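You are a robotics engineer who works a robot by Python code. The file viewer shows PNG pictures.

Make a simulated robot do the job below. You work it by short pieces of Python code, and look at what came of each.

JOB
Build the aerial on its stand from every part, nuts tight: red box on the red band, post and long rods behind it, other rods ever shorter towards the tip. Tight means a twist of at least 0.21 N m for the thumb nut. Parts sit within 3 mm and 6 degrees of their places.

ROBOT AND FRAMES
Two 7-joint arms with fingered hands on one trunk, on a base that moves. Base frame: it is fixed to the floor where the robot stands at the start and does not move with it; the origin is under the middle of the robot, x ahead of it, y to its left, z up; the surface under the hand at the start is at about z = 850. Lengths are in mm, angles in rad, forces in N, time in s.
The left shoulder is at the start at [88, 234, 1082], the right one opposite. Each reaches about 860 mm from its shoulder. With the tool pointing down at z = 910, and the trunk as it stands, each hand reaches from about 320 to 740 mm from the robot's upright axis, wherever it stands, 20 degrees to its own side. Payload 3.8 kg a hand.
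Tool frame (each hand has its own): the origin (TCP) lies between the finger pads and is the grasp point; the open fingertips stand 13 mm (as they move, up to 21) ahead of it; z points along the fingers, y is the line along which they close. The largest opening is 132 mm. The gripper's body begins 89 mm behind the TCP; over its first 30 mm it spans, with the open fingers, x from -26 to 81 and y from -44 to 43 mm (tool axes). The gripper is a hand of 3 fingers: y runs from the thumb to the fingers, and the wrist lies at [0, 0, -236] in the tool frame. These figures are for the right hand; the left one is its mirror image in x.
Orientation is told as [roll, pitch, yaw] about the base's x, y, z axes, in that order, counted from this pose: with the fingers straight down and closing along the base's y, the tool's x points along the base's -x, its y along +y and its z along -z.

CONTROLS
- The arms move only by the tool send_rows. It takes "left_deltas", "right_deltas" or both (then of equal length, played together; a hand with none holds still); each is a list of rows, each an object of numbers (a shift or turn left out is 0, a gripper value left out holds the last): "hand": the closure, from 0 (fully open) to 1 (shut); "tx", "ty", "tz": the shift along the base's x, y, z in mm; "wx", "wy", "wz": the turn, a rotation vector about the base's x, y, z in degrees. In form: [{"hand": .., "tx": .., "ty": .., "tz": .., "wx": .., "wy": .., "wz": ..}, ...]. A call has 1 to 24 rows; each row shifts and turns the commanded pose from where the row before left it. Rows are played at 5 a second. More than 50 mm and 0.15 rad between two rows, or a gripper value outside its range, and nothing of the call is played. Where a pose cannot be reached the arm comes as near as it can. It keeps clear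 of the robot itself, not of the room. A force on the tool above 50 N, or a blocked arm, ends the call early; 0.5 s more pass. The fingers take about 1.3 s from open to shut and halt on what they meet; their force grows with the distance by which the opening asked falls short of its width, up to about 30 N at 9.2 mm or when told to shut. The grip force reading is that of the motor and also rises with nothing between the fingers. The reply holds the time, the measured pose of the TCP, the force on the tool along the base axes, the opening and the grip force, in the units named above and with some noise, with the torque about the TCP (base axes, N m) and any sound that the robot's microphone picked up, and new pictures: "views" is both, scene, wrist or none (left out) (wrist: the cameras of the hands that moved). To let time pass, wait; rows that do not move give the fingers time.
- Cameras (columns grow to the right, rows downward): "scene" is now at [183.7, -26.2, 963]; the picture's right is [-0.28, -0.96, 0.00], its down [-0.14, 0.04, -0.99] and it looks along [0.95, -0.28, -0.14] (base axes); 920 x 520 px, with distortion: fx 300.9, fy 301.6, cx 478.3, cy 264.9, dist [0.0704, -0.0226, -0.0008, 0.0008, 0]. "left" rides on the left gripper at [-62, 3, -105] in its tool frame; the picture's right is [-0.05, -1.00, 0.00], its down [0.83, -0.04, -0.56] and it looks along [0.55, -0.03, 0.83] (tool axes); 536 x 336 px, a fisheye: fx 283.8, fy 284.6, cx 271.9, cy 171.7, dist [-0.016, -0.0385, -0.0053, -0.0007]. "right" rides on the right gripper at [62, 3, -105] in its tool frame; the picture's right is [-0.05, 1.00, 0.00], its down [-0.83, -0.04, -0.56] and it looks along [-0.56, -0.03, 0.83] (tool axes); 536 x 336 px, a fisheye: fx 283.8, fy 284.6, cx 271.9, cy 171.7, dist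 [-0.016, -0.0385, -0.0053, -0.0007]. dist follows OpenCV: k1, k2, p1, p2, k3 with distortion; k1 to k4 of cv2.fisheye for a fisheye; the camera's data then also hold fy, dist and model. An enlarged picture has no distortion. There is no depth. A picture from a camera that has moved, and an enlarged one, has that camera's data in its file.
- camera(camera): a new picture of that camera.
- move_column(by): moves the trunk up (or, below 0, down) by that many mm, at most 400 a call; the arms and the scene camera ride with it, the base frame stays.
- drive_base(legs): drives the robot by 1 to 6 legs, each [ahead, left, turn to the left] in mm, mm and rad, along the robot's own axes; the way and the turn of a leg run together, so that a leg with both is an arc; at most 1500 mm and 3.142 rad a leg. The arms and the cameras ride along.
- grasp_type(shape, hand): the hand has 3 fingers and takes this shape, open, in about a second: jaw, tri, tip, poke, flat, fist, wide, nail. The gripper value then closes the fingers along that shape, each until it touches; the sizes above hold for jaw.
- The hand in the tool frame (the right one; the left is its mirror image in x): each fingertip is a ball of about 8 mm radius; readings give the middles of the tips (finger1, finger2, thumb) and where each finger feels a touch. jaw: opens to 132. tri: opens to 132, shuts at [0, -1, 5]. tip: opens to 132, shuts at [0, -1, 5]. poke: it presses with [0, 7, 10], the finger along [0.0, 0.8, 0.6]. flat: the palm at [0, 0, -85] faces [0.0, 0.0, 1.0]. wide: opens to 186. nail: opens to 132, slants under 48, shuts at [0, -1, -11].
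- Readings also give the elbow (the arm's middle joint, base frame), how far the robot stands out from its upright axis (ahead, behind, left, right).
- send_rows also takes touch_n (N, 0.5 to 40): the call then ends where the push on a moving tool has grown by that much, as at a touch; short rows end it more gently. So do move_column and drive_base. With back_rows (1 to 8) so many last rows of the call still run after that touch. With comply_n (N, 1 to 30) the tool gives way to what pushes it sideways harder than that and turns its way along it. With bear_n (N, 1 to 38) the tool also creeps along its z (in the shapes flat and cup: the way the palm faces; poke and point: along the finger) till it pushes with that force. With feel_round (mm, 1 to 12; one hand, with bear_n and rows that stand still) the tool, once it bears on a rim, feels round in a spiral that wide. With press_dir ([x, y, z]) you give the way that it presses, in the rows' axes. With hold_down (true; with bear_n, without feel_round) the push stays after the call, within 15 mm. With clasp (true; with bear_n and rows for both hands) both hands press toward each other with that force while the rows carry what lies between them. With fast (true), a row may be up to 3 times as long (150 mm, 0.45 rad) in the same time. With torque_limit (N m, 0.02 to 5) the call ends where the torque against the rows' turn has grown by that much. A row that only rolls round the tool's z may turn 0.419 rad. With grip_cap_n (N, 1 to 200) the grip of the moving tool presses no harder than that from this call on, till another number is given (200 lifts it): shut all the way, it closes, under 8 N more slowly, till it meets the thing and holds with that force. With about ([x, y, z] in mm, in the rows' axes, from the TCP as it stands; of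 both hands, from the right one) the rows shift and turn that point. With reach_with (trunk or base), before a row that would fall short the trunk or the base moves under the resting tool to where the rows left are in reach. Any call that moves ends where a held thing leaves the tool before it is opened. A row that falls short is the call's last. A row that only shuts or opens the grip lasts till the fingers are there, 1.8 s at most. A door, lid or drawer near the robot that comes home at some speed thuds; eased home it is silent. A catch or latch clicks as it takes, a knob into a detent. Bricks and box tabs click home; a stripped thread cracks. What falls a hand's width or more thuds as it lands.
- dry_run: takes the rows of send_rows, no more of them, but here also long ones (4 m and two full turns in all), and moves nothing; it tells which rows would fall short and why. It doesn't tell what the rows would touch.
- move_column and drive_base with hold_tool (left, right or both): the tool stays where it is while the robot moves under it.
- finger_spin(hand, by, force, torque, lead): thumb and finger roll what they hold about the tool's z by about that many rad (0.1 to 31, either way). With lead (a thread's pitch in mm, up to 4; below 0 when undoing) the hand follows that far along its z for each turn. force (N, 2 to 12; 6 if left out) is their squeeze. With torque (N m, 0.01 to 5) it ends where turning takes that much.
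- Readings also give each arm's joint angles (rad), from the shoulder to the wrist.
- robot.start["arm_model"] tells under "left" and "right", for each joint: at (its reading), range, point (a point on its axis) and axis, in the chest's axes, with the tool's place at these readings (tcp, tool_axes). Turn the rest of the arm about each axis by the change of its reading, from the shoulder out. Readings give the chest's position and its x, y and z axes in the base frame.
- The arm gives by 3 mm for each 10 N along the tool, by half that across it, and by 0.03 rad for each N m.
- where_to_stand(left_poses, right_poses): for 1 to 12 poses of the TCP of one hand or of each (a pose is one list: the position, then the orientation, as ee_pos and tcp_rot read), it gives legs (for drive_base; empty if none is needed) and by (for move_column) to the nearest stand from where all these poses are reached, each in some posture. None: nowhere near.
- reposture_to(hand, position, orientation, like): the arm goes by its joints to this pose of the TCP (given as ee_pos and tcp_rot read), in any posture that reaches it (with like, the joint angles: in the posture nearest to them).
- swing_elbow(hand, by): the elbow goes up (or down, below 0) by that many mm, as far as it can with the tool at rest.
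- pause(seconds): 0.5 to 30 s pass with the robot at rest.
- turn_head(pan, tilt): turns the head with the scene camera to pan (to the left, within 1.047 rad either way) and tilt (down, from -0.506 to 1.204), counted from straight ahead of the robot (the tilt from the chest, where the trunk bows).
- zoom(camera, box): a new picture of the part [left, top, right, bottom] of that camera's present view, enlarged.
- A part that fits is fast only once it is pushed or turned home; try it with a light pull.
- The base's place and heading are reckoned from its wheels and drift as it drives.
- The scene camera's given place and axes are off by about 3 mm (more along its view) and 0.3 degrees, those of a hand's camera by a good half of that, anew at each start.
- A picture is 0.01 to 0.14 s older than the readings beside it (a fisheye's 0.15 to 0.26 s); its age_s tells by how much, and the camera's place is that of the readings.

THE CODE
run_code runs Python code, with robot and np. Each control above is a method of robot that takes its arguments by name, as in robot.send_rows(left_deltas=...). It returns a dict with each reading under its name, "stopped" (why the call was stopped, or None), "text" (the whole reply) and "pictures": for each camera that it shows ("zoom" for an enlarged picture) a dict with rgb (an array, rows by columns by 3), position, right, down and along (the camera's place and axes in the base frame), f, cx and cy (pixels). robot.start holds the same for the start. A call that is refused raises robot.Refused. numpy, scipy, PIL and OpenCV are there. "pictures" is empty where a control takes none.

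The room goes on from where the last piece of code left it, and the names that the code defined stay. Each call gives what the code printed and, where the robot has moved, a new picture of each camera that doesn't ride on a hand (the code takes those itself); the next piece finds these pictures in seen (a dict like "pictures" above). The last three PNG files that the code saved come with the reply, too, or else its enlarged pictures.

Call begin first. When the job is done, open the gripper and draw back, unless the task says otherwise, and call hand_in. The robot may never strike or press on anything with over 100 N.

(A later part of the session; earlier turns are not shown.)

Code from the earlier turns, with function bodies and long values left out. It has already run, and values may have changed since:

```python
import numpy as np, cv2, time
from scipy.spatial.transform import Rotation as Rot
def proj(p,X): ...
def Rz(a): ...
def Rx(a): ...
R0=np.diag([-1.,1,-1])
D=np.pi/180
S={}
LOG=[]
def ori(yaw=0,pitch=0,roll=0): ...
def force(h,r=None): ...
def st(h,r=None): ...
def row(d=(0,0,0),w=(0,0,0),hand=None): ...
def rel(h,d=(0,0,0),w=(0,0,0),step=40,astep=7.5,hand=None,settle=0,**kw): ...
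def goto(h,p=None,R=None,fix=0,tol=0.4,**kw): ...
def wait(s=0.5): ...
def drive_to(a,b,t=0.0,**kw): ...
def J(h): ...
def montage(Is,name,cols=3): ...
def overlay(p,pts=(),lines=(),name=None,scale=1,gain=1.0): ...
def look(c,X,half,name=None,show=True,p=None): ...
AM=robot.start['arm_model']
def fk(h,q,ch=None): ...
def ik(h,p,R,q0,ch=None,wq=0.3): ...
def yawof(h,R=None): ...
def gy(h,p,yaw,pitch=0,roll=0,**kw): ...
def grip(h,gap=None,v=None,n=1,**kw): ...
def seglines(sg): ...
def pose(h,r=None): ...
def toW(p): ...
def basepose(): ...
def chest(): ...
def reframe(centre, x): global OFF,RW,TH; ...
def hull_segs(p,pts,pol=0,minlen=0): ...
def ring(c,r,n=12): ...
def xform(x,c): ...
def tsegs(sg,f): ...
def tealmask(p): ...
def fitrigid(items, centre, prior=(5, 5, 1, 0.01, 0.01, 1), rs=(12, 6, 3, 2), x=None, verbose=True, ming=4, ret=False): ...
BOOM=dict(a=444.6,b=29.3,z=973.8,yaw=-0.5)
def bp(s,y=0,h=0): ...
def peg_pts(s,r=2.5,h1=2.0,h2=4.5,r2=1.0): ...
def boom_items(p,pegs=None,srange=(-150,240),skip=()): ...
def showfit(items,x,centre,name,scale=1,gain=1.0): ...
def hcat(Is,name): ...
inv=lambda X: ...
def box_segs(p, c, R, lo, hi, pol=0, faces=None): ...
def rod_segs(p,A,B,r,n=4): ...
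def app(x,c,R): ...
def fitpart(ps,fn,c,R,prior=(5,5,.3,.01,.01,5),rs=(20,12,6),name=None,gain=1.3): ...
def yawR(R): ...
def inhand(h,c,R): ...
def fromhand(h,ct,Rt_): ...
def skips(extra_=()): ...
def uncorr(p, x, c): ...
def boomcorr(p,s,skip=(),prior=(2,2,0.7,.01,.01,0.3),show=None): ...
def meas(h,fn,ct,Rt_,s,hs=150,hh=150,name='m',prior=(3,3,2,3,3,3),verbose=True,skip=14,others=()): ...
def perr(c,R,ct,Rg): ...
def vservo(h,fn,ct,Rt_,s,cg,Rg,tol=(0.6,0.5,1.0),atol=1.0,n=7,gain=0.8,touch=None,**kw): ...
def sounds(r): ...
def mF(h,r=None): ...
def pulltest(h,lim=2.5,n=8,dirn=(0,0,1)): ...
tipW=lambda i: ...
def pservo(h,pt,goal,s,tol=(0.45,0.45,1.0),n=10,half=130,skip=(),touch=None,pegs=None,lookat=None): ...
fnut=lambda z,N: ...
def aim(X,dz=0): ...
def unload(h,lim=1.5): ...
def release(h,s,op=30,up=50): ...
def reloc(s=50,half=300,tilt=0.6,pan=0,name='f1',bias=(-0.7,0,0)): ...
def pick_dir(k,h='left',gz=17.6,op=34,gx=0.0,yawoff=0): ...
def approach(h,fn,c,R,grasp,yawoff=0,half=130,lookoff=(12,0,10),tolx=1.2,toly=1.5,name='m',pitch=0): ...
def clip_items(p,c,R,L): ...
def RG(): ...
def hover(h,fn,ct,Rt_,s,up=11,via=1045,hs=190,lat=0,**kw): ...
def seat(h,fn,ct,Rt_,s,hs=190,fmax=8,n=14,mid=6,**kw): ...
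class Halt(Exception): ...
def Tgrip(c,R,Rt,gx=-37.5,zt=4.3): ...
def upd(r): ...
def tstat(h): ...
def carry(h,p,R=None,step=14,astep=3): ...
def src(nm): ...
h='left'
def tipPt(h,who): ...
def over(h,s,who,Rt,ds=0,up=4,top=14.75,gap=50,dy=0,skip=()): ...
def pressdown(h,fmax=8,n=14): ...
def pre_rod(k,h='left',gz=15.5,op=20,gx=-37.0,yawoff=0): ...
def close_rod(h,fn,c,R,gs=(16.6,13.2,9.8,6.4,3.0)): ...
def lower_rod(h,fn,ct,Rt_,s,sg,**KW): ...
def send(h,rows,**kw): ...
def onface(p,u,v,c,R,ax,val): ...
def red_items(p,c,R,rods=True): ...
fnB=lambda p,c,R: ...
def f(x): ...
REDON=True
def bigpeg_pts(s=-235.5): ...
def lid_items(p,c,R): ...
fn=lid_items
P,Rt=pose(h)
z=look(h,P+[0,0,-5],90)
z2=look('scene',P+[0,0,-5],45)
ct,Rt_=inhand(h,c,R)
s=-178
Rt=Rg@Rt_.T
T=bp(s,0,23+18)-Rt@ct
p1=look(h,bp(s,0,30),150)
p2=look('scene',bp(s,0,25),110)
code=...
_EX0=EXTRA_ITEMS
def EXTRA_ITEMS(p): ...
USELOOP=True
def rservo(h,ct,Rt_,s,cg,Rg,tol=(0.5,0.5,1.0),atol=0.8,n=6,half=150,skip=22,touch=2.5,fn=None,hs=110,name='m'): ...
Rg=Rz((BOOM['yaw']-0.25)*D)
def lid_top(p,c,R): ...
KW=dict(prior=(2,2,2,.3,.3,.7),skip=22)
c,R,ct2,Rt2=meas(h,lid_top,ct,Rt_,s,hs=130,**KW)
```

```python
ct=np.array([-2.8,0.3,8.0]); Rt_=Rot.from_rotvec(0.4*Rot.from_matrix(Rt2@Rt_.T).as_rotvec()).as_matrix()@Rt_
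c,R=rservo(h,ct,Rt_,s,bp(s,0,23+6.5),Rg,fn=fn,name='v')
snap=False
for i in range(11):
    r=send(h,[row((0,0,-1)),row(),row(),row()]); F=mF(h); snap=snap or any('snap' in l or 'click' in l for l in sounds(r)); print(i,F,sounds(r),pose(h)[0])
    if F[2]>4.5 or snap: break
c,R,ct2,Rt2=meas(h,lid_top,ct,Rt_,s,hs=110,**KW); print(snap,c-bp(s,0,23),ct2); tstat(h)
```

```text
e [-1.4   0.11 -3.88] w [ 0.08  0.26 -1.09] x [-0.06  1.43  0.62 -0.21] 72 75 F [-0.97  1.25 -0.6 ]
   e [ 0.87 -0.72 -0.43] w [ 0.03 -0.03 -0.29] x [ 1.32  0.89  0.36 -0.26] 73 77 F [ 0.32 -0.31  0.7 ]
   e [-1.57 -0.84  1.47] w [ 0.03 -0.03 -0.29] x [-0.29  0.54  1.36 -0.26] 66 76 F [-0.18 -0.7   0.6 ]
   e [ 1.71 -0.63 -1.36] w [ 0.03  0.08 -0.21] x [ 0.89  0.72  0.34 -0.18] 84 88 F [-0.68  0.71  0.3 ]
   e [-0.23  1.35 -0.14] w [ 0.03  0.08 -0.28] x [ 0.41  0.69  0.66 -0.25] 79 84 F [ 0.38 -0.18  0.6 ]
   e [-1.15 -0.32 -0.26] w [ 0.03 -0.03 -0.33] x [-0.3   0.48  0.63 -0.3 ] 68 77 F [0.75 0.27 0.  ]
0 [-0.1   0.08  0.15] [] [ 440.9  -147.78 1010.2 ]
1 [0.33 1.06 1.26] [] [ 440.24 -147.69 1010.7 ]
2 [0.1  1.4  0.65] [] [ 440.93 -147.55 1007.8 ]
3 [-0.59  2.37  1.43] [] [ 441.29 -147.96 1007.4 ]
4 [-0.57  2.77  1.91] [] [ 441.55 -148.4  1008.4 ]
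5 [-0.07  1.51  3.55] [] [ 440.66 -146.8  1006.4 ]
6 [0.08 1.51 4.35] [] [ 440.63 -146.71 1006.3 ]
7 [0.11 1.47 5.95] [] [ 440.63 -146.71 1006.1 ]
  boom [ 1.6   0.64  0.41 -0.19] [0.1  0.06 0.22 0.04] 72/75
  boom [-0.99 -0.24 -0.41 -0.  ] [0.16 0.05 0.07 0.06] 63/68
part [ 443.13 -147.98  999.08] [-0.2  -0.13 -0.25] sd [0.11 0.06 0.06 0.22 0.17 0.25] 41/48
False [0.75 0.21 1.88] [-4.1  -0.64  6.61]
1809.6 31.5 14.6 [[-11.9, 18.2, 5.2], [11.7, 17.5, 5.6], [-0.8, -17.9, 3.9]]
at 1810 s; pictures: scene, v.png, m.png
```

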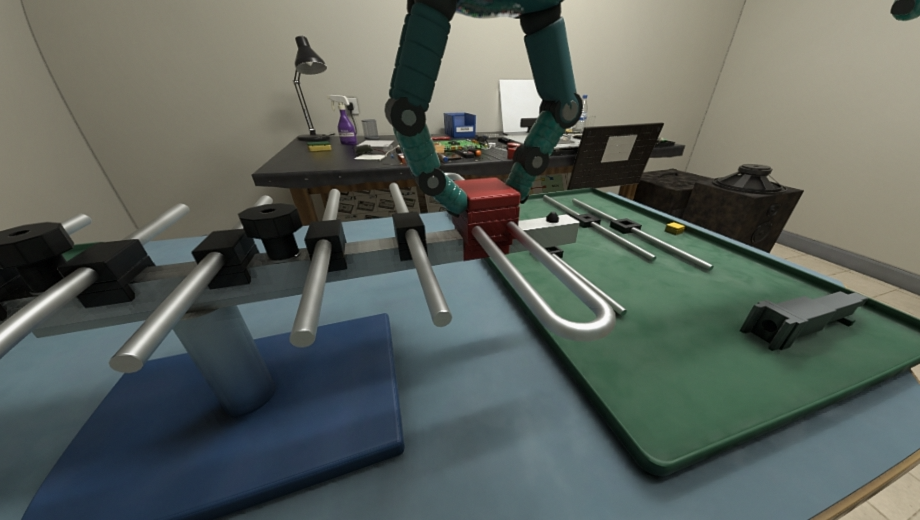

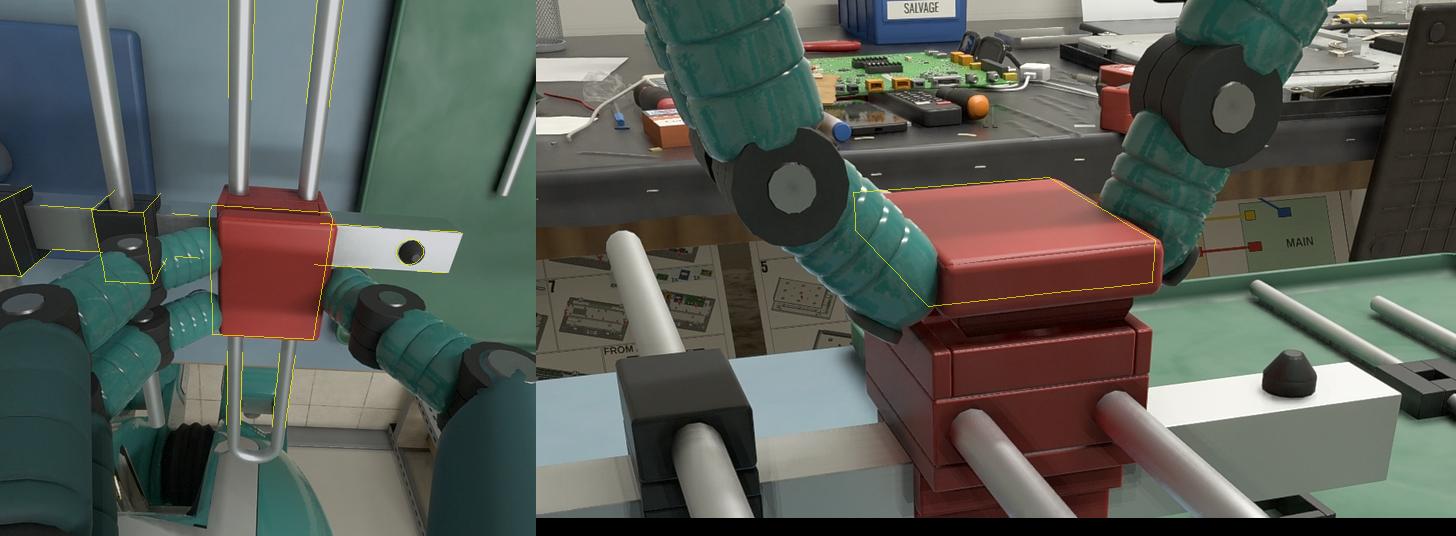

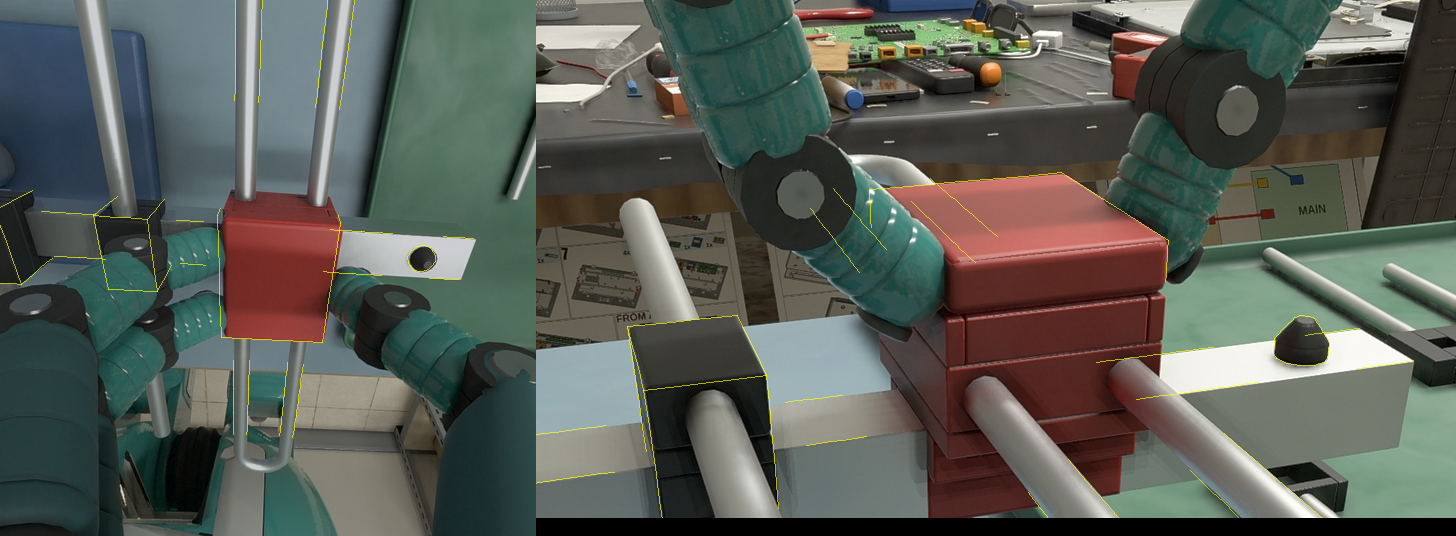

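```python
unload(h,1.0); grip(h,35,n=2); grip(h,42,n=2); rel(h,(0,0,22),step=5); wait(0.5)
overlay(look('scene',bp(s,0,22),60),gain=1.3,name='v')
pt=None
grip(h,6,n=3); t=np.array(S[h+'_fingertips']); pt=t.mean(0); pt[1]=(t[0,1]+t[2,1])/2; print(t)
Rt=ori(BOOM['yaw'],0,-2); goal=bp(s,0,31+8.5+5)
goto(h,goal-Rt@pt,Rt,step=3,touch_n=2.5); wait(0.5)
pservo(h,pt,goal,s,tol=(1.5,1.5,2),n=2,skip=[(s-22,s+22)],touch=2.5,half=150)
snap=pressdown(h,9,14); print(snap)
overlay(look('scene',bp(s,0,22),60),gain=1.3,name='w')
```

```text
[[-12.3  11.5   4.4]
 [ 11.5  11.1   5.3]
 [ -0.3 -12.2   3.5]]
   e [-2.42  1.74  2.32] x [1.08 1.47 0.93] [0.11 0.06 0.24] 75 81 F [-0.18 -0.7   0.6 ]
   e [ 2.09 -0.42 -1.86] x [0.34 0.95 0.25] [0.1  0.07 0.25] 76 79 F [ 0.92 -0.2  -0.1 ]
4 F [0.44 0.31 1.49] [] [None, [10.4, 9.2, 15.2], None]
5 F [0.43 0.78 2.99] [] [[-12.1, 10.2, 13.9], [11.4, 10.7, 14.4], None]
6 F [0.34 1.62 6.41] [] [[-11.7, 8.8, 14.3], [12.7, 9.3, 13.5], None]
7 F [0.39 1.04 6.54] [] [[-10.6, 8.2, 14.3], [11.8, 9.4, 14.0], None]
8 F [0.45 0.31 8.66] [] [[-11.0, 9.5, 14.0], [12.1, 9.2, 13.9], None]
9 F [-1.01  1.27 12.93] [] [[-11.8, 10.1, 14.2], [11.5, 10.0, 14.2], None]
False
at 1831 s; pictures: scene, v.png, m.png, w.png
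```

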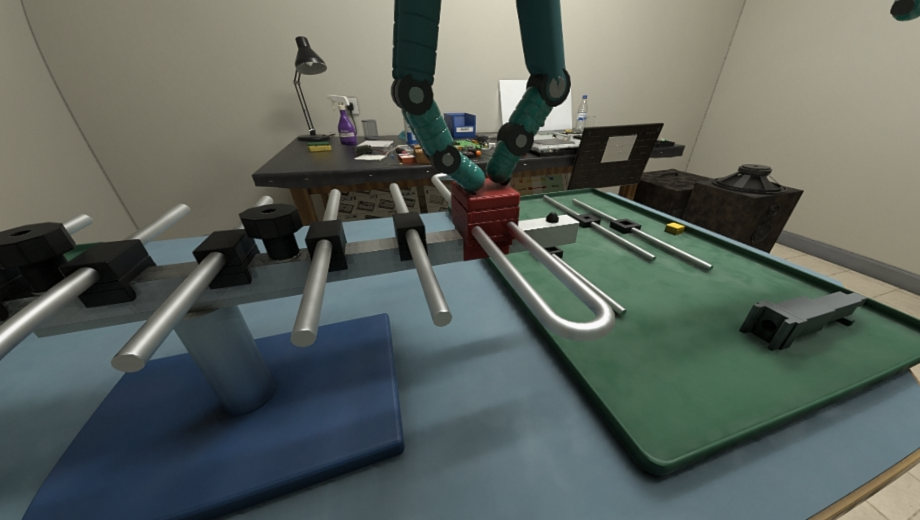

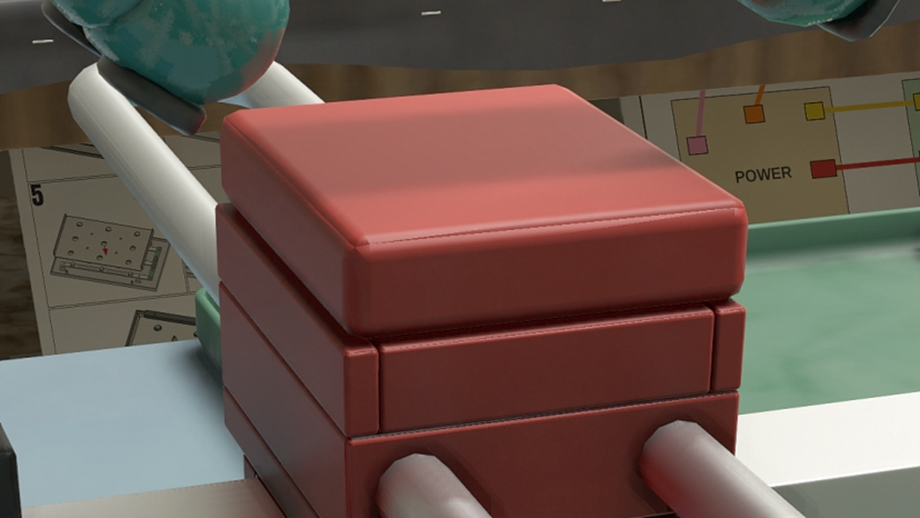

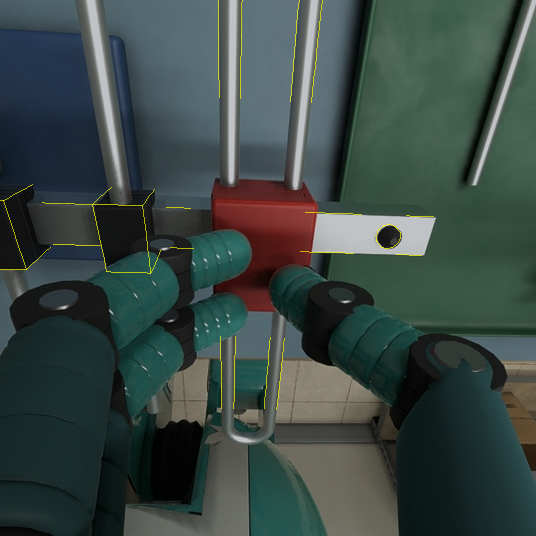

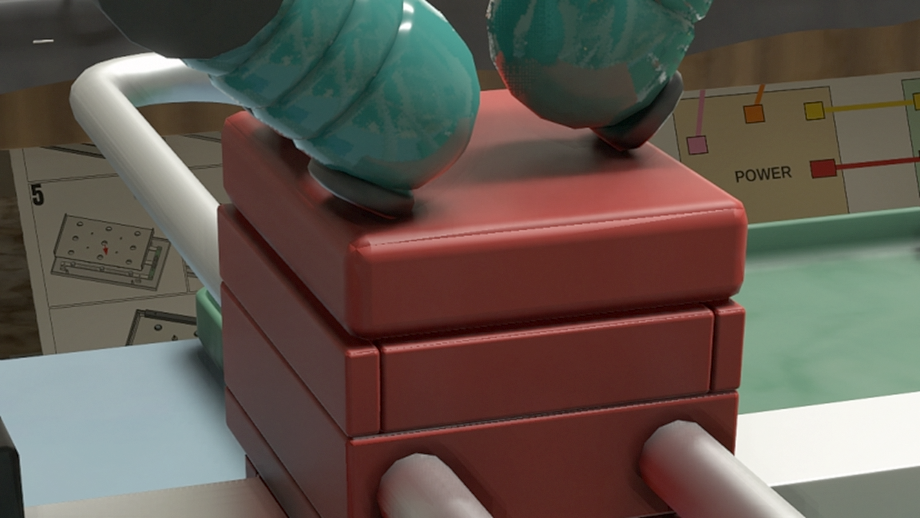

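```python
unload(h,1.0)
for L in LOG[-400:]:
    so=sounds(L) if 'text' in L else []
    if so: print(L.get('time_s'),so)
print(mF(h))
```

```text
1523.1 ['heard: snap']
1617.8 ['heard: snap']
1685.1 ['heard: snap']
1736.1 ['heard: snap']
1814.2 ['heard: snap']
[ 0.33 -0.19  0.01]
at 1835 s; pictures: scene
```

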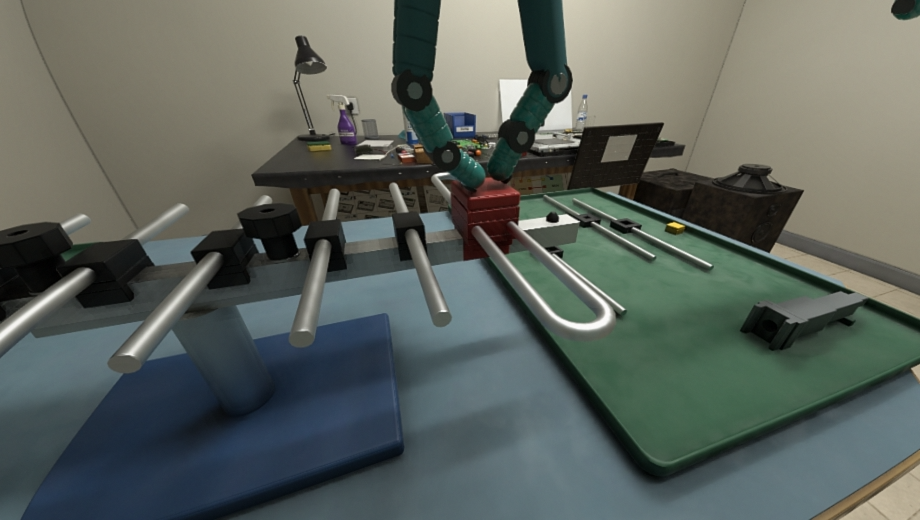

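```python
rel(h,(0,0,12),step=4); grip(h,43,n=3); Rt=ori(BOOM['yaw']); goal=bp(s,0,28.8+4.7)
goto(h,goal+[0,0,14],Rt,step=4); wait(0.5)
pservo(h,(0,-0.5,0),goal+[0,0,14],s,tol=(1.2,1.0,1.5),n=3,skip=[(s-22,s+22)],touch=2.5,half=150)
r=rel(h,(0,0,-14),step=3,settle=2,touch_n=2.5); print(r.get('stopped')); wait(0.5)
pservo(h,(0,-0.5,0),goal,s,tol=(1.5,1.2,0.8),n=3,skip=[(s-22,s+22)],touch=2.5,half=150)
for g in (39.5,36,32.5,29.0): grip(h,g,n=2)
tstat(h); print(mF(h)); overlay(look('scene',bp(s,0,22),60),gain=1.3,name='v')
ok=pulltest(h,lim=2.0,n=7); print(ok); tstat(h)
overlay(look('scene',bp(s,0,22),60),gain=1.3,name='w')
```

```text
e [-0.07 -0.12  0.98] x [ 0.66 -0.16  0.88] [0.11 0.07 0.25] 75 80 F [-0.33  0.94 -1.  ]
None
   e [0.08 2.25 0.2 ] x [0.55 1.16 0.2 ] [0.12 0.06 0.28] 69 70 F [ 0.51 -1.73  0.7 ]
   e [ 0.8  -0.23  0.56] x [1.62 1.88 0.46] [0.16 0.08 0.33] 55 57 F [ 0.45 -0.37  0.  ]
1846.8 33.5 13.7 [[-11.2, 16.6, 4.0], [12.2, 17.0, 4.4], [-0.4, -19.4, 4.2]]
[-0.18 -1.52  0.05]
  pull [-0.11 -1.82  0.18] []
  pull [-0.22 -0.9  -2.1 ] []
True
1849.1 33.5 13.2 [[-10.8, 16.8, 5.4], [12.2, 17.1, 4.6], [0.5, -19.7, 4.3]]
at 1849 s; pictures: scene, m.png, v.png, w.png
```

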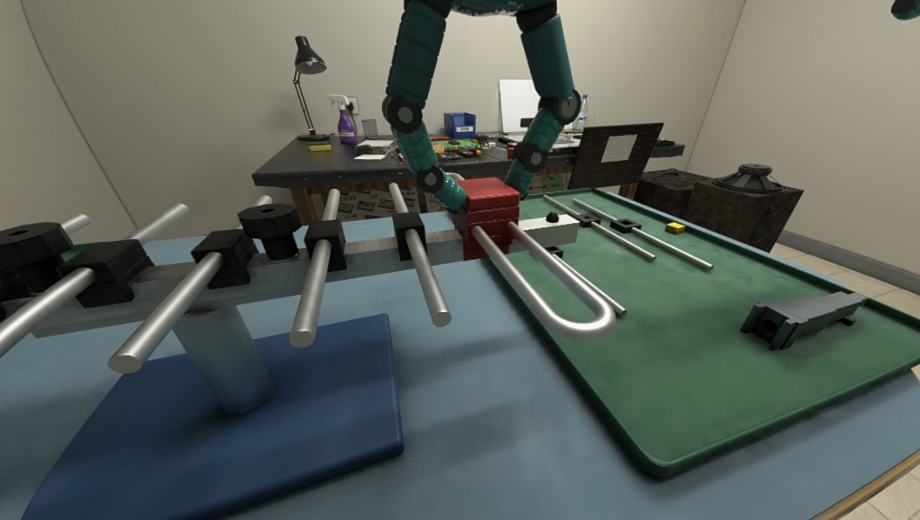

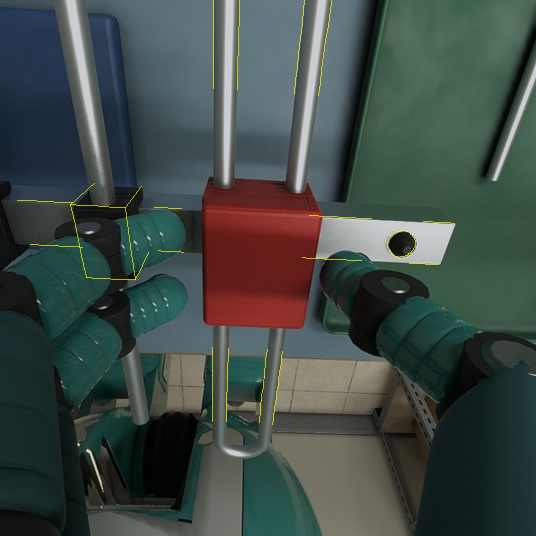

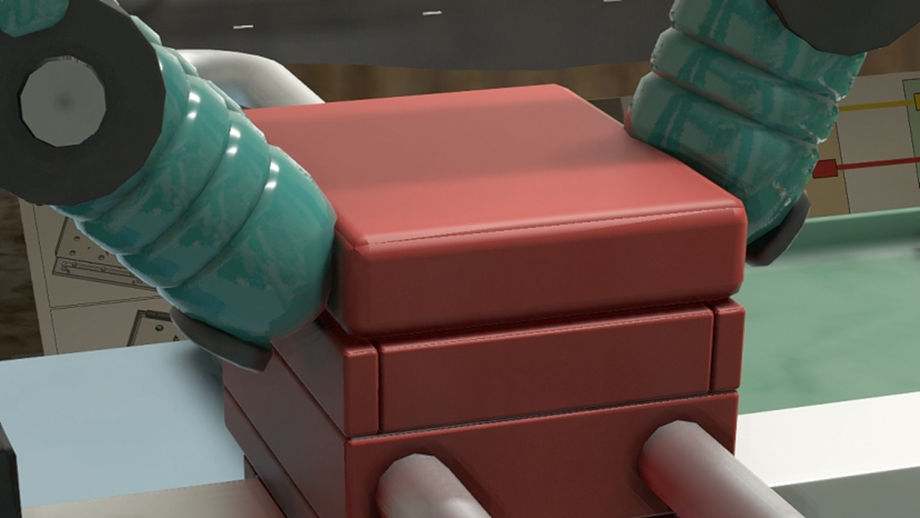

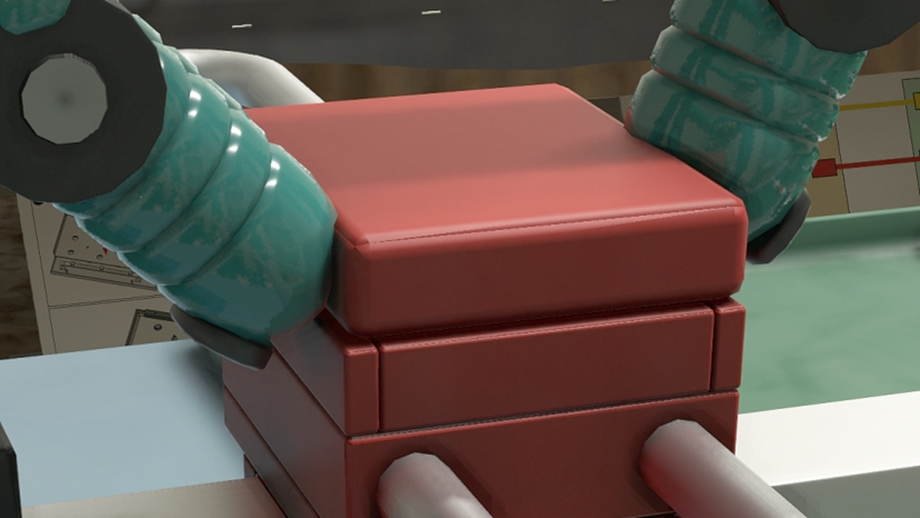

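```python
grip(h,36,n=2); grip(h,44,n=2); rel(h,(0,0,20),step=5,touch_n=3); rel(h,(0,0,70),step=20)
REDTOP=30.7; USERED=True; LIDON=True
goto(h,[400,260,1110],ori(0)); grip(h,v=0,n=0)
drive_to(40,-200,0); st('left'); st('right')
x=reloc(s=-170,half=260,tilt=0.5,pan=0); print(x); reframe(bp(-170),[x[0]+0.9,x[1],0,0,0,x[5]])
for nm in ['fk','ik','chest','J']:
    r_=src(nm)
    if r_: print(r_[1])
```

```text
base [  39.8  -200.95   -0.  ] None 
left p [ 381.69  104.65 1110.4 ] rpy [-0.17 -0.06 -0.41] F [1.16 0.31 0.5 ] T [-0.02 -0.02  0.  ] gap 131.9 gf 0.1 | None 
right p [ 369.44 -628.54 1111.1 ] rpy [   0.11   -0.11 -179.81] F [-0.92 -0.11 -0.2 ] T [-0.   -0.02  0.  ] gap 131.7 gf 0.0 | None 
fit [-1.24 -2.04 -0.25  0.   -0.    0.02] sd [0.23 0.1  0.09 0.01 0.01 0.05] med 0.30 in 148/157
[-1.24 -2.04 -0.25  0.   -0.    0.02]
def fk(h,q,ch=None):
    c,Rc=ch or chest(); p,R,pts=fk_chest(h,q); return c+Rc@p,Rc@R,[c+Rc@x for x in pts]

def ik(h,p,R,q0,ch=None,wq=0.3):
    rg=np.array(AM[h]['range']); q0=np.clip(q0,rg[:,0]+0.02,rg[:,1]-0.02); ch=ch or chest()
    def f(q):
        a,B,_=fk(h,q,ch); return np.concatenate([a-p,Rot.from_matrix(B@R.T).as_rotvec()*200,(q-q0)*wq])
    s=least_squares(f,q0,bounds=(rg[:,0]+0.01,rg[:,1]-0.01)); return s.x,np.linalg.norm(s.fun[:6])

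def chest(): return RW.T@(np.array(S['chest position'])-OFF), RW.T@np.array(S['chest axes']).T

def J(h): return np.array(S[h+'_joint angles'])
at 1862 s; pictures: scene, f1.png
```

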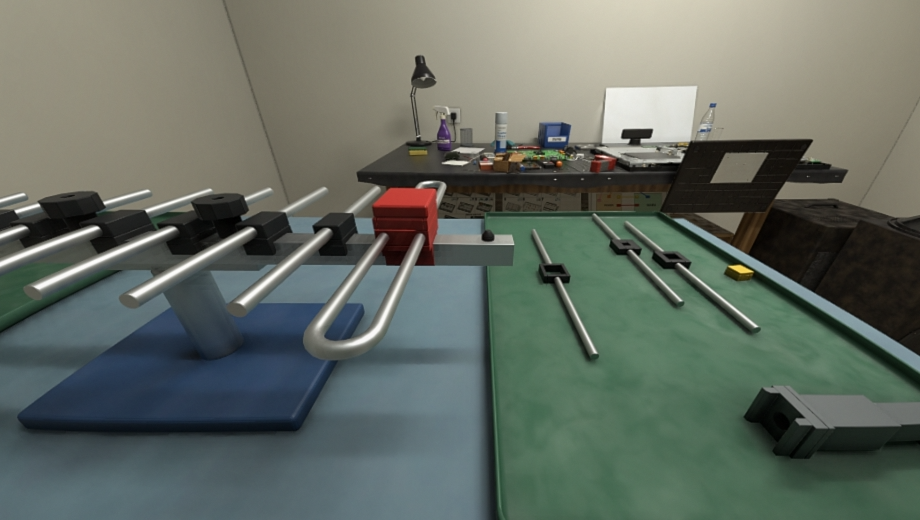

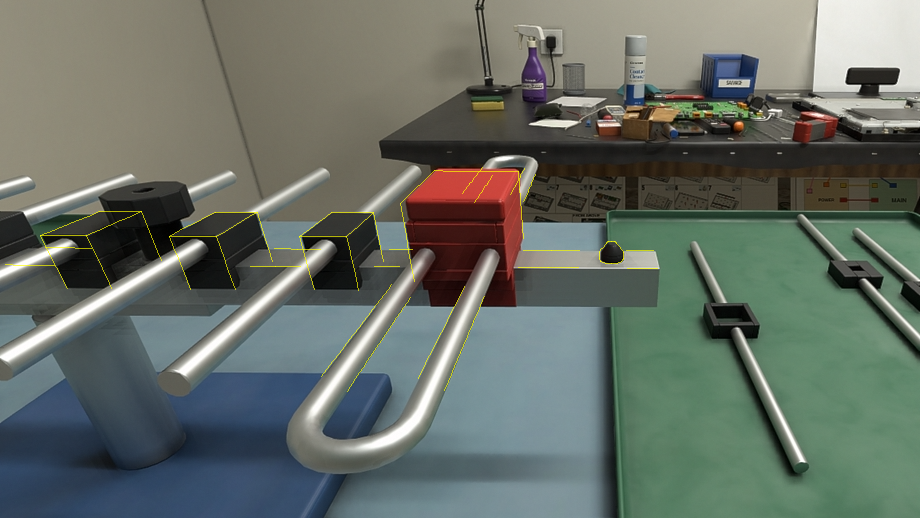

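```python
h='right'; grip(h,60,grip_cap_n=200)
PX=np.array([374,-460,869.]); PP=[]
gy(h,[380,-470,1040],180); gy(h,[345,-460,985],180); wait(0.7); PP.append(look(h,PX,130))
gy(h,[375,-440,985],90); wait(0.7); PP.append(look(h,PX,140))
gy(h,[420,-460,975],180); wait(0.7); PP.append(look(h,PX,110))
aim(PX); wait(0.5); PP.append(look('scene',PX,110))
montage([overlay(p,gain=1.4) for p in PP[:3]],'v'); overlay(PP[3],gain=1.4,name='w')
overlay(look('scene',[374,-405,869],45),gain=1.6,name='m')
```

```text
at 1876 s; pictures: scene, v.png, w.png, m.png
```

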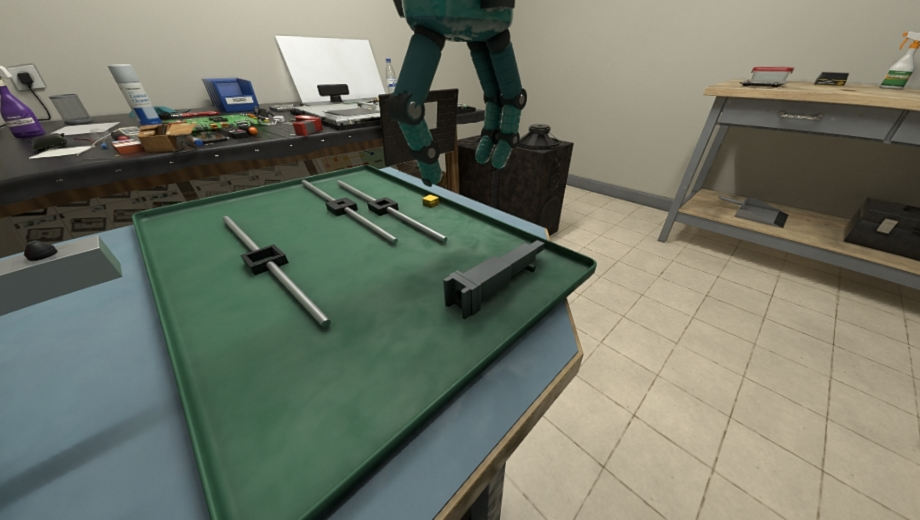

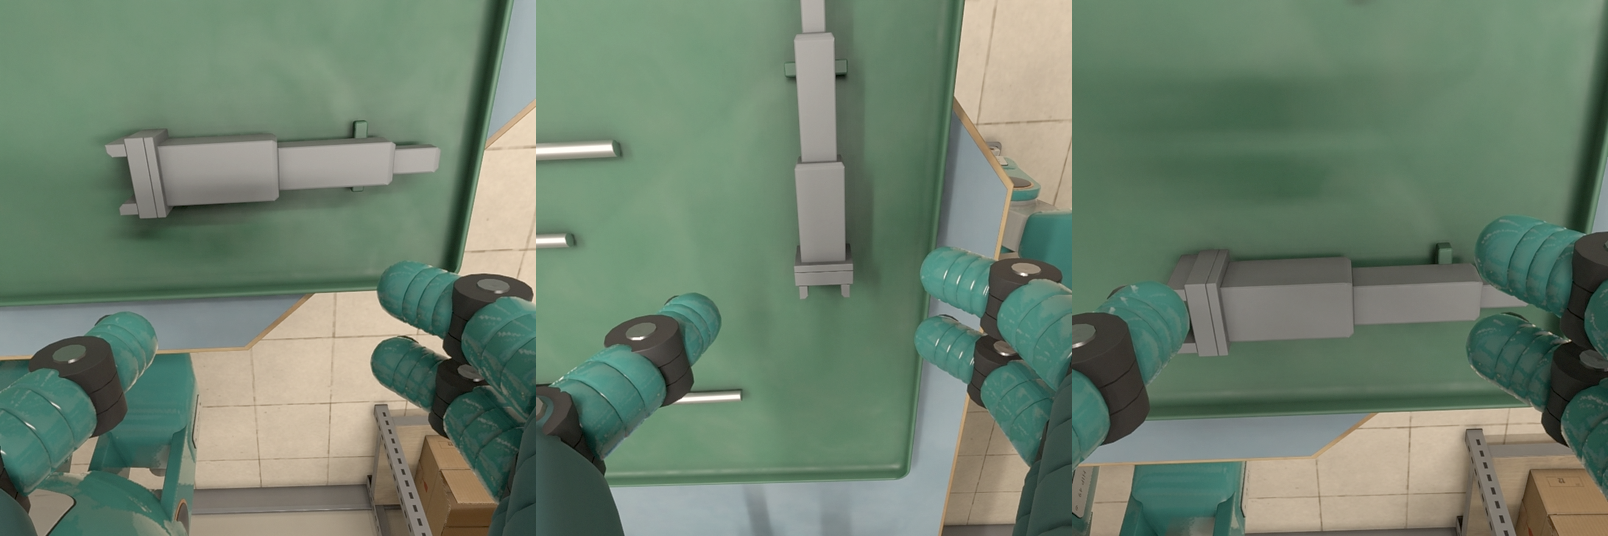

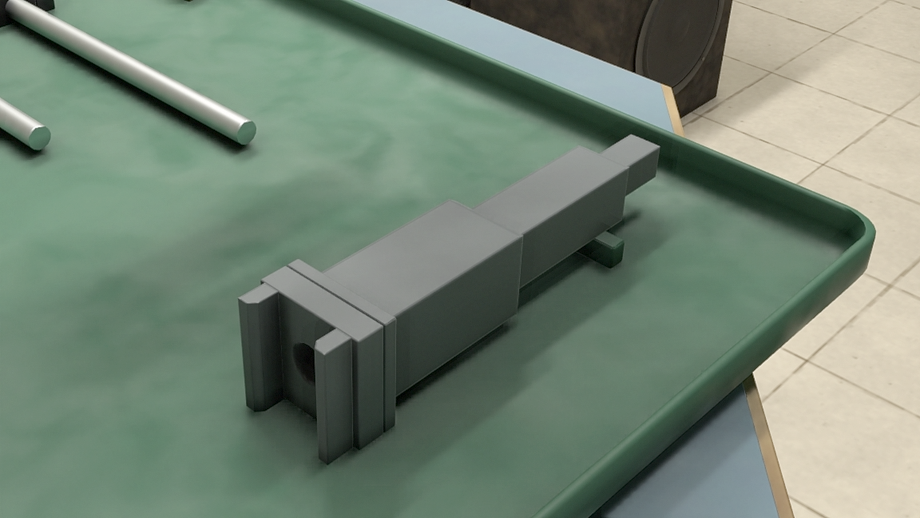

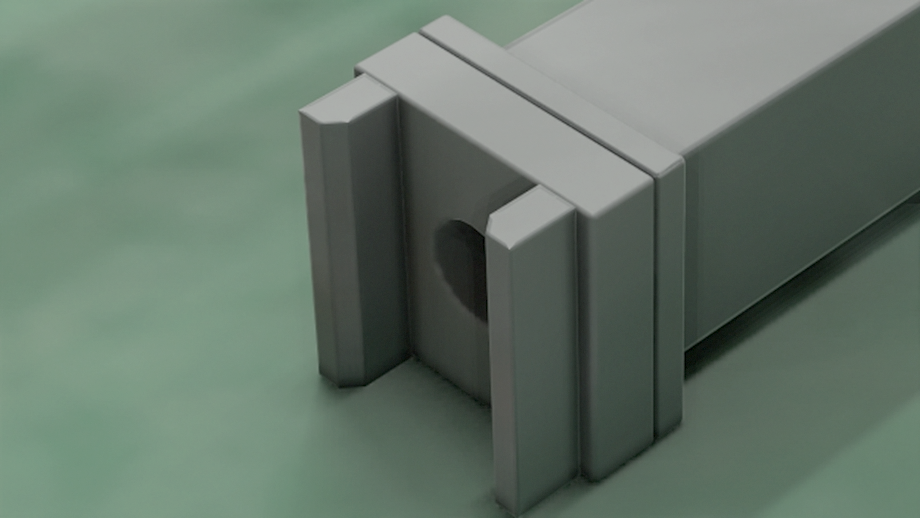

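```python
code='''
def hidden(o,X,boxes,eps=0.25):
    d=X-o
    for lo,hi in boxes:
        lo=np.array(lo,float)+eps; hi=np.array(hi,float)-eps
        with np.errstate(divide='ignore',invalid='ignore'):
            t0=(lo-o)/d; t1=(hi-o)/d
        tn=np.nanmax(np.minimum(t0,t1)); tf=np.nanmin(np.maximum(t0,t1))
        if tn<tf and tn<1 and tf>0: return True
    return False
def behind(o,X,boxes):
    return hidden(o,o+(X-o)*3,boxes,eps=0.0)
def boxes_segs(p,c,R,boxes,seglen=9,occ=(),use=None):
    c=np.array(c,float); o=R.T@(p['position']-c); sil=[]; inn=[]; I=np.eye(3); pp=dict(position=o)
    for k,(lo,hi) in enumerate(boxes):
        if use is not None and k not in use: continue
        for A,B,cen,s_ in box_segs(pp,np.zeros(3),I,lo,hi,pol=1):
            L=np.linalg.norm(B-A); n=max(1,int(round(L/seglen)))
            for i in range(n):
                a=A+(B-A)*i/n; b=A+(B-A)*(i+1)/n; m=(a+b)/2
                if any(hidden(o,a+(b-a)*t,list(boxes)+list(occ)) for t in(0.15,0.5,0.85)): continue
                others=[bx for j,bx in enumerate(boxes) if j!=k]
                (sil if s_ and not behind(o,m,others) else inn).append((c+R@a,c+R@b,c+R@cen,0))
    return sil,inn
POSTB=[((-16,-16,0),(16,16,12)),((-12,-12,12),(12,12,62)),((-8.5,-8.5,62),(8.5,8.5,112)),((-5,-5,112),(5,5,132)),((9.4,-16,-8),(14,16,0)),((-14,-16,-8),(-9.4,16,0))]
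PCH=(1,-1,0)
def post_items(p,c,R):
    sil,inn=boxes_segs(p,c,R,POSTB)
    return [(p,sil,3,tuple(2*np.array(PCH)) if PCH==(1,-1,0) else PCH)]+([(p,inn,2,(.3,.4,.3))] if inn else [])
'''
open('/workdir/lib39.py','w').write(code); exec(code)
RL=Rx(90*D)
for ps in ([PP[0]],[PP[1]],[PP[2]],[PP[3]],PP):
    c,R=fitpart(ps,post_items,[374,-404,869.4],RL,prior=(5,5,1 if len(ps)>1 else 0.05,.3 if len(ps)>1 else .05,.05,5),rs=(20,12,6))
montage([overlay(q,lines=[l for it in post_items(q,c,R) for l in seglines(it[1])],gain=1.3) for q in PP],'v',cols=2); cP,RP=c,R
```

```text
part [ 370.69 -401.99  869.41] [89.99 -0.01 -0.56] sd [0.05 0.06 0.05 0.05 0.05 0.04] 209/227
part [ 369.82 -402.35  869.41] [90.    0.   -0.44] sd [0.08 0.1  0.05 0.05 0.05 0.06] 170/180
part [ 370.53 -403.17  869.45] [89.97  0.01 -0.67] sd [0.09 0.06 0.05 0.05 0.05 0.08] 172/203
part [ 371.22 -404.    869.38] [90.07 -0.01 -0.33] sd [0.07 0.07 0.05 0.04 0.05 0.06] 120/134
part [ 370.55 -403.2   870.09] [89.94 -0.02 -0.44] sd [0.04 0.04 0.06 0.05 0.05 0.03] 466/678
at 1876 s; pictures: v.png
```

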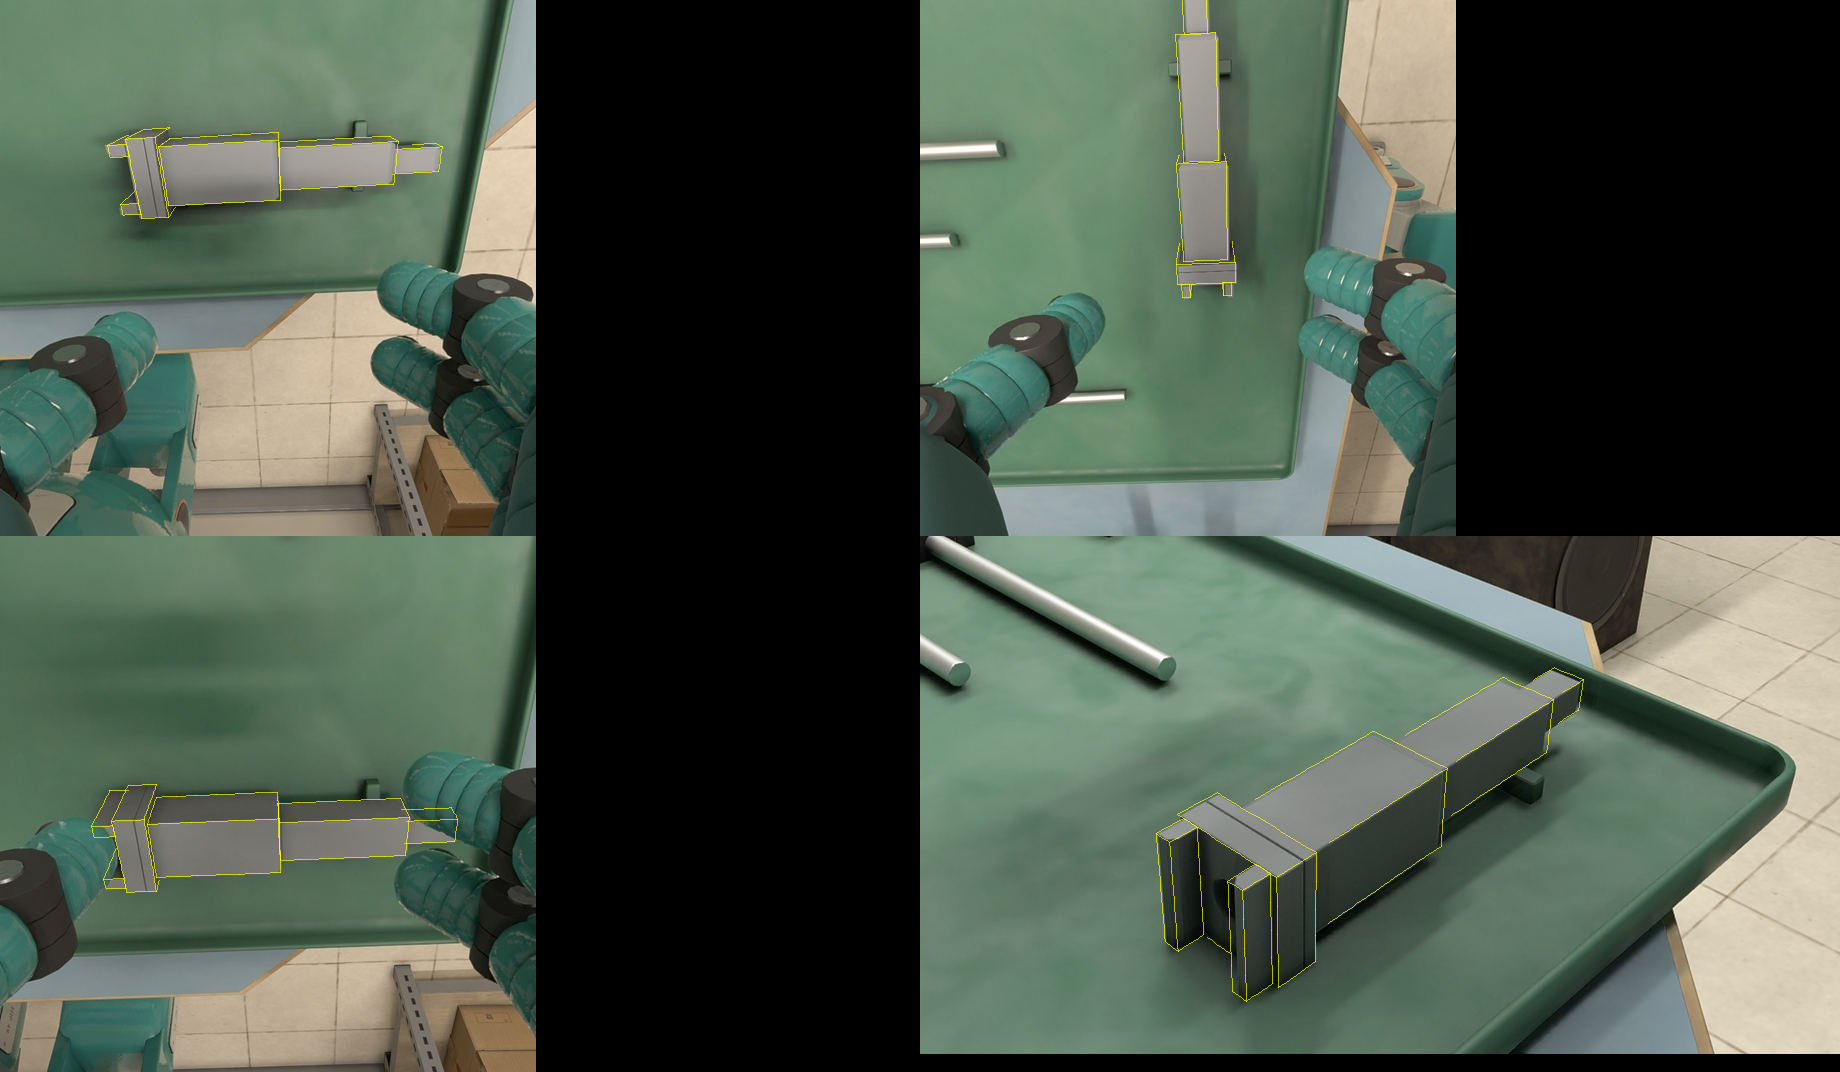

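```python
def toolInPost(phi):
    s_,c_=np.sin(phi*D),np.cos(phi*D); x=np.array([0,-s_,c_]); z=np.array([0,-c_,-s_]); return np.stack([x,np.cross(z,x),z],1)
def drypath(h,wps):
    P,R=pose(h); rows=[]
    for p,Rw in wps:
        d=np.array(p)-P; w=Rot.from_matrix(Rw@R.T).as_rotvec()/D; rows.append(row(d,w)); P,R=np.array(p),Rw
    return robot.dry_run(**{h+'_deltas':rows})['text']
cP=np.array([370.4,-402.7,869.4]); RP=Rz(-0.45*D)@Rx(90*D); RF=Rz((180+BOOM['yaw'])*D); SP=-235.5
def postpath(phi,gh=40):
    G=toolInPost(phi); g=np.array([0,0,gh])-4.7*G[:,2]
    T0=cP+RP@g; R0_=RP@G; T5=bp(SP)+RF@g; R5=RF@G
    W=[(T0+[0,0,110],R0_),(T0,R0_),(T0+[0,0,120],R0_),([390,-440,1000],Rz(90*D)@R0_),([410,-430,1010],Rz(180*D)@R0_),([430,-380,1030],Rx(45*D)@Rz(180*D)@R0_),([442,-330,1050],R5),(T5+[0,0,25],R5),(T5,R5),(T5+[0,-80,20],R5)]
    return W
for phi in (0,15,25):
    W=postpath(phi); print(phi,drypath(h,W)); q=J(h)
    Pp,Rp=pose(h)
    for p,Rw in W:
        for t in (0.33,0.66,1.0):
            q,e=ik(h,Pp+(np.array(p)-Pp)*t,Rot.from_rotvec(Rot.from_matrix(Rw@Rp.T).as_rotvec()*t).as_matrix()@Rp,q)
        Pp,Rp=np.array(p,float),Rw; print('   ',q,round(e,1),fk(h,q)[2][3].round())
print(AM[h]['range'])
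```

```text
0 every row is in reach
right fingertips at the last pose, as now bent (base frame): [[354.0, -435.0, 1046.0], [354.0, -435.0, 1022.0], [282.0, -410.0, 1034.0]]
    [ 1.62  1.47 -1.37  2.33 -1.41  1.4   1.2 ] 0.0 [ 235. -706. 1266.]
    [ 1.4   1.36 -1.5   2.29 -1.73  1.24  1.27] 0.0 [ 258. -700. 1213.]
    [ 1.63  1.48 -1.35  2.32 -1.39  1.42  1.2 ] 0.0 [ 233. -706. 1270.]
    [ 1.59  1.43 -1.28  2.25 -1.38  1.47 -0.4 ] 0.0 [ 245. -700. 1261.]
    [ 1.56  1.36 -1.21  2.16 -1.38  1.53 -1.98] 0.0 [ 263. -690. 1252.]
    [ 1.18  1.55 -1.01  2.03 -0.83  0.98 -2.59] 0.0 [ 197. -733. 1222.]
    [ 0.49  1.04 -0.36  1.85 -0.55  1.   -2.99] 0.0 [ 175. -703. 1026.]
    [ 0.66  0.87 -0.61  1.93 -0.76  0.71 -2.87] 0.0 [ 228. -656. 1003.]
    [ 0.63  0.84 -0.61  1.88 -0.76  0.74 -2.93] 0.0 [ 221. -650.  989.]
    [ 0.52  0.98 -0.44  1.87 -0.63  0.91 -2.98] 0.0 [ 188. -687. 1011.]
15 every row is in reach
right fingertips at the last pose, as now bent (base frame): [[355.0, -433.0, 1045.0], [353.0, -439.0, 1022.0], [282.0, -410.0, 1034.0]]
    [ 1.53  1.65 -1.37  2.3  -1.27  1.15  0.94] 0.0 [ 182. -731. 1268.]
    [ 1.32  1.52 -1.5   2.26 -1.56  0.94  0.99] 0.0 [ 210. -727. 1224.]
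    [ 1.54  1.66 -1.35  2.3  -1.24  1.17  0.93] 0.0 [ 180. -731. 1271.]
    [ 1.57  1.32 -1.29  2.01 -1.19  1.62 -0.53] 0.0 [ 275. -681. 1248.]
    [ 1.63  1.18 -1.26  2.14 -1.47  1.77 -1.82] 0.0 [ 308. -650. 1249.]
    [ 1.32  1.46 -1.01  2.07 -1.1   1.17 -2.28] 0.0 [ 228. -718. 1227.]
    [ 0.75  1.33 -0.67  1.94 -0.5   0.86 -2.96] 0.0 [ 196. -731. 1127.]
    [ 1.01  1.12 -0.93  2.01 -0.75  0.56 -2.71] 0.0 [ 267. -683. 1109.]
    [ 0.96  1.09 -0.94  1.99 -0.76  0.57 -2.76] 0.0 [ 264. -680. 1094.]
    [ 0.81  1.25 -0.76  1.97 -0.58  0.76 -2.9 ] 0.0 [ 217. -718. 1112.]
25 every row is in reach
right fingertips at the last pose, as now bent (base frame): [[356.0, -431.0, 1045.0], [352.0, -440.0, 1023.0], [282.0, -410.0, 1034.0]]
    [ 1.46  1.74 -1.39  2.26 -1.11  1.01  0.71] 0.0 [ 154. -740. 1269.]
    [ 1.27  1.59 -1.52  2.2  -1.35  0.77  0.71] 0.0 [ 188. -737. 1227.]
    [ 1.47  1.75 -1.37  2.26 -1.08  1.03  0.71] 0.0 [ 152. -740. 1272.]
    [ 1.57  1.23 -1.33  1.85 -1.09  1.73 -0.6 ] 0.0 [ 294. -666. 1238.]
    [ 1.68  1.06 -1.33  2.11 -1.5   1.91 -1.74] 0.0 [ 333. -618. 1248.]
    [ 1.41  1.38 -1.03  2.07 -1.22  1.33 -2.12] 0.0 [ 254. -701. 1231.]
    [ 0.87  1.38 -0.72  1.98 -0.67  0.88 -2.74] 0.0 [ 205. -730. 1153.]
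    [ 1.13  1.14 -0.97  2.04 -0.99  0.63 -2.39] 0.0 [ 281. -678. 1138.]
    [ 1.09  1.12 -0.99  2.03 -1.01  0.62 -2.44] 0.0 [ 279. -677. 1124.]
    [ 0.94  1.29 -0.8   2.01 -0.78  0.78 -2.65] 0.0 [ 229. -716. 1139.]
[[-1.15192, 2.96706], [-0.40143, 2.56563], [-2.56563, 2.56563], [0.03491, 2.51327], [-2.86234, 2.86234], [-2.00713, 2.00713], [-3.00197, 3.00197]]
at 1876 s; pictures: scene
```

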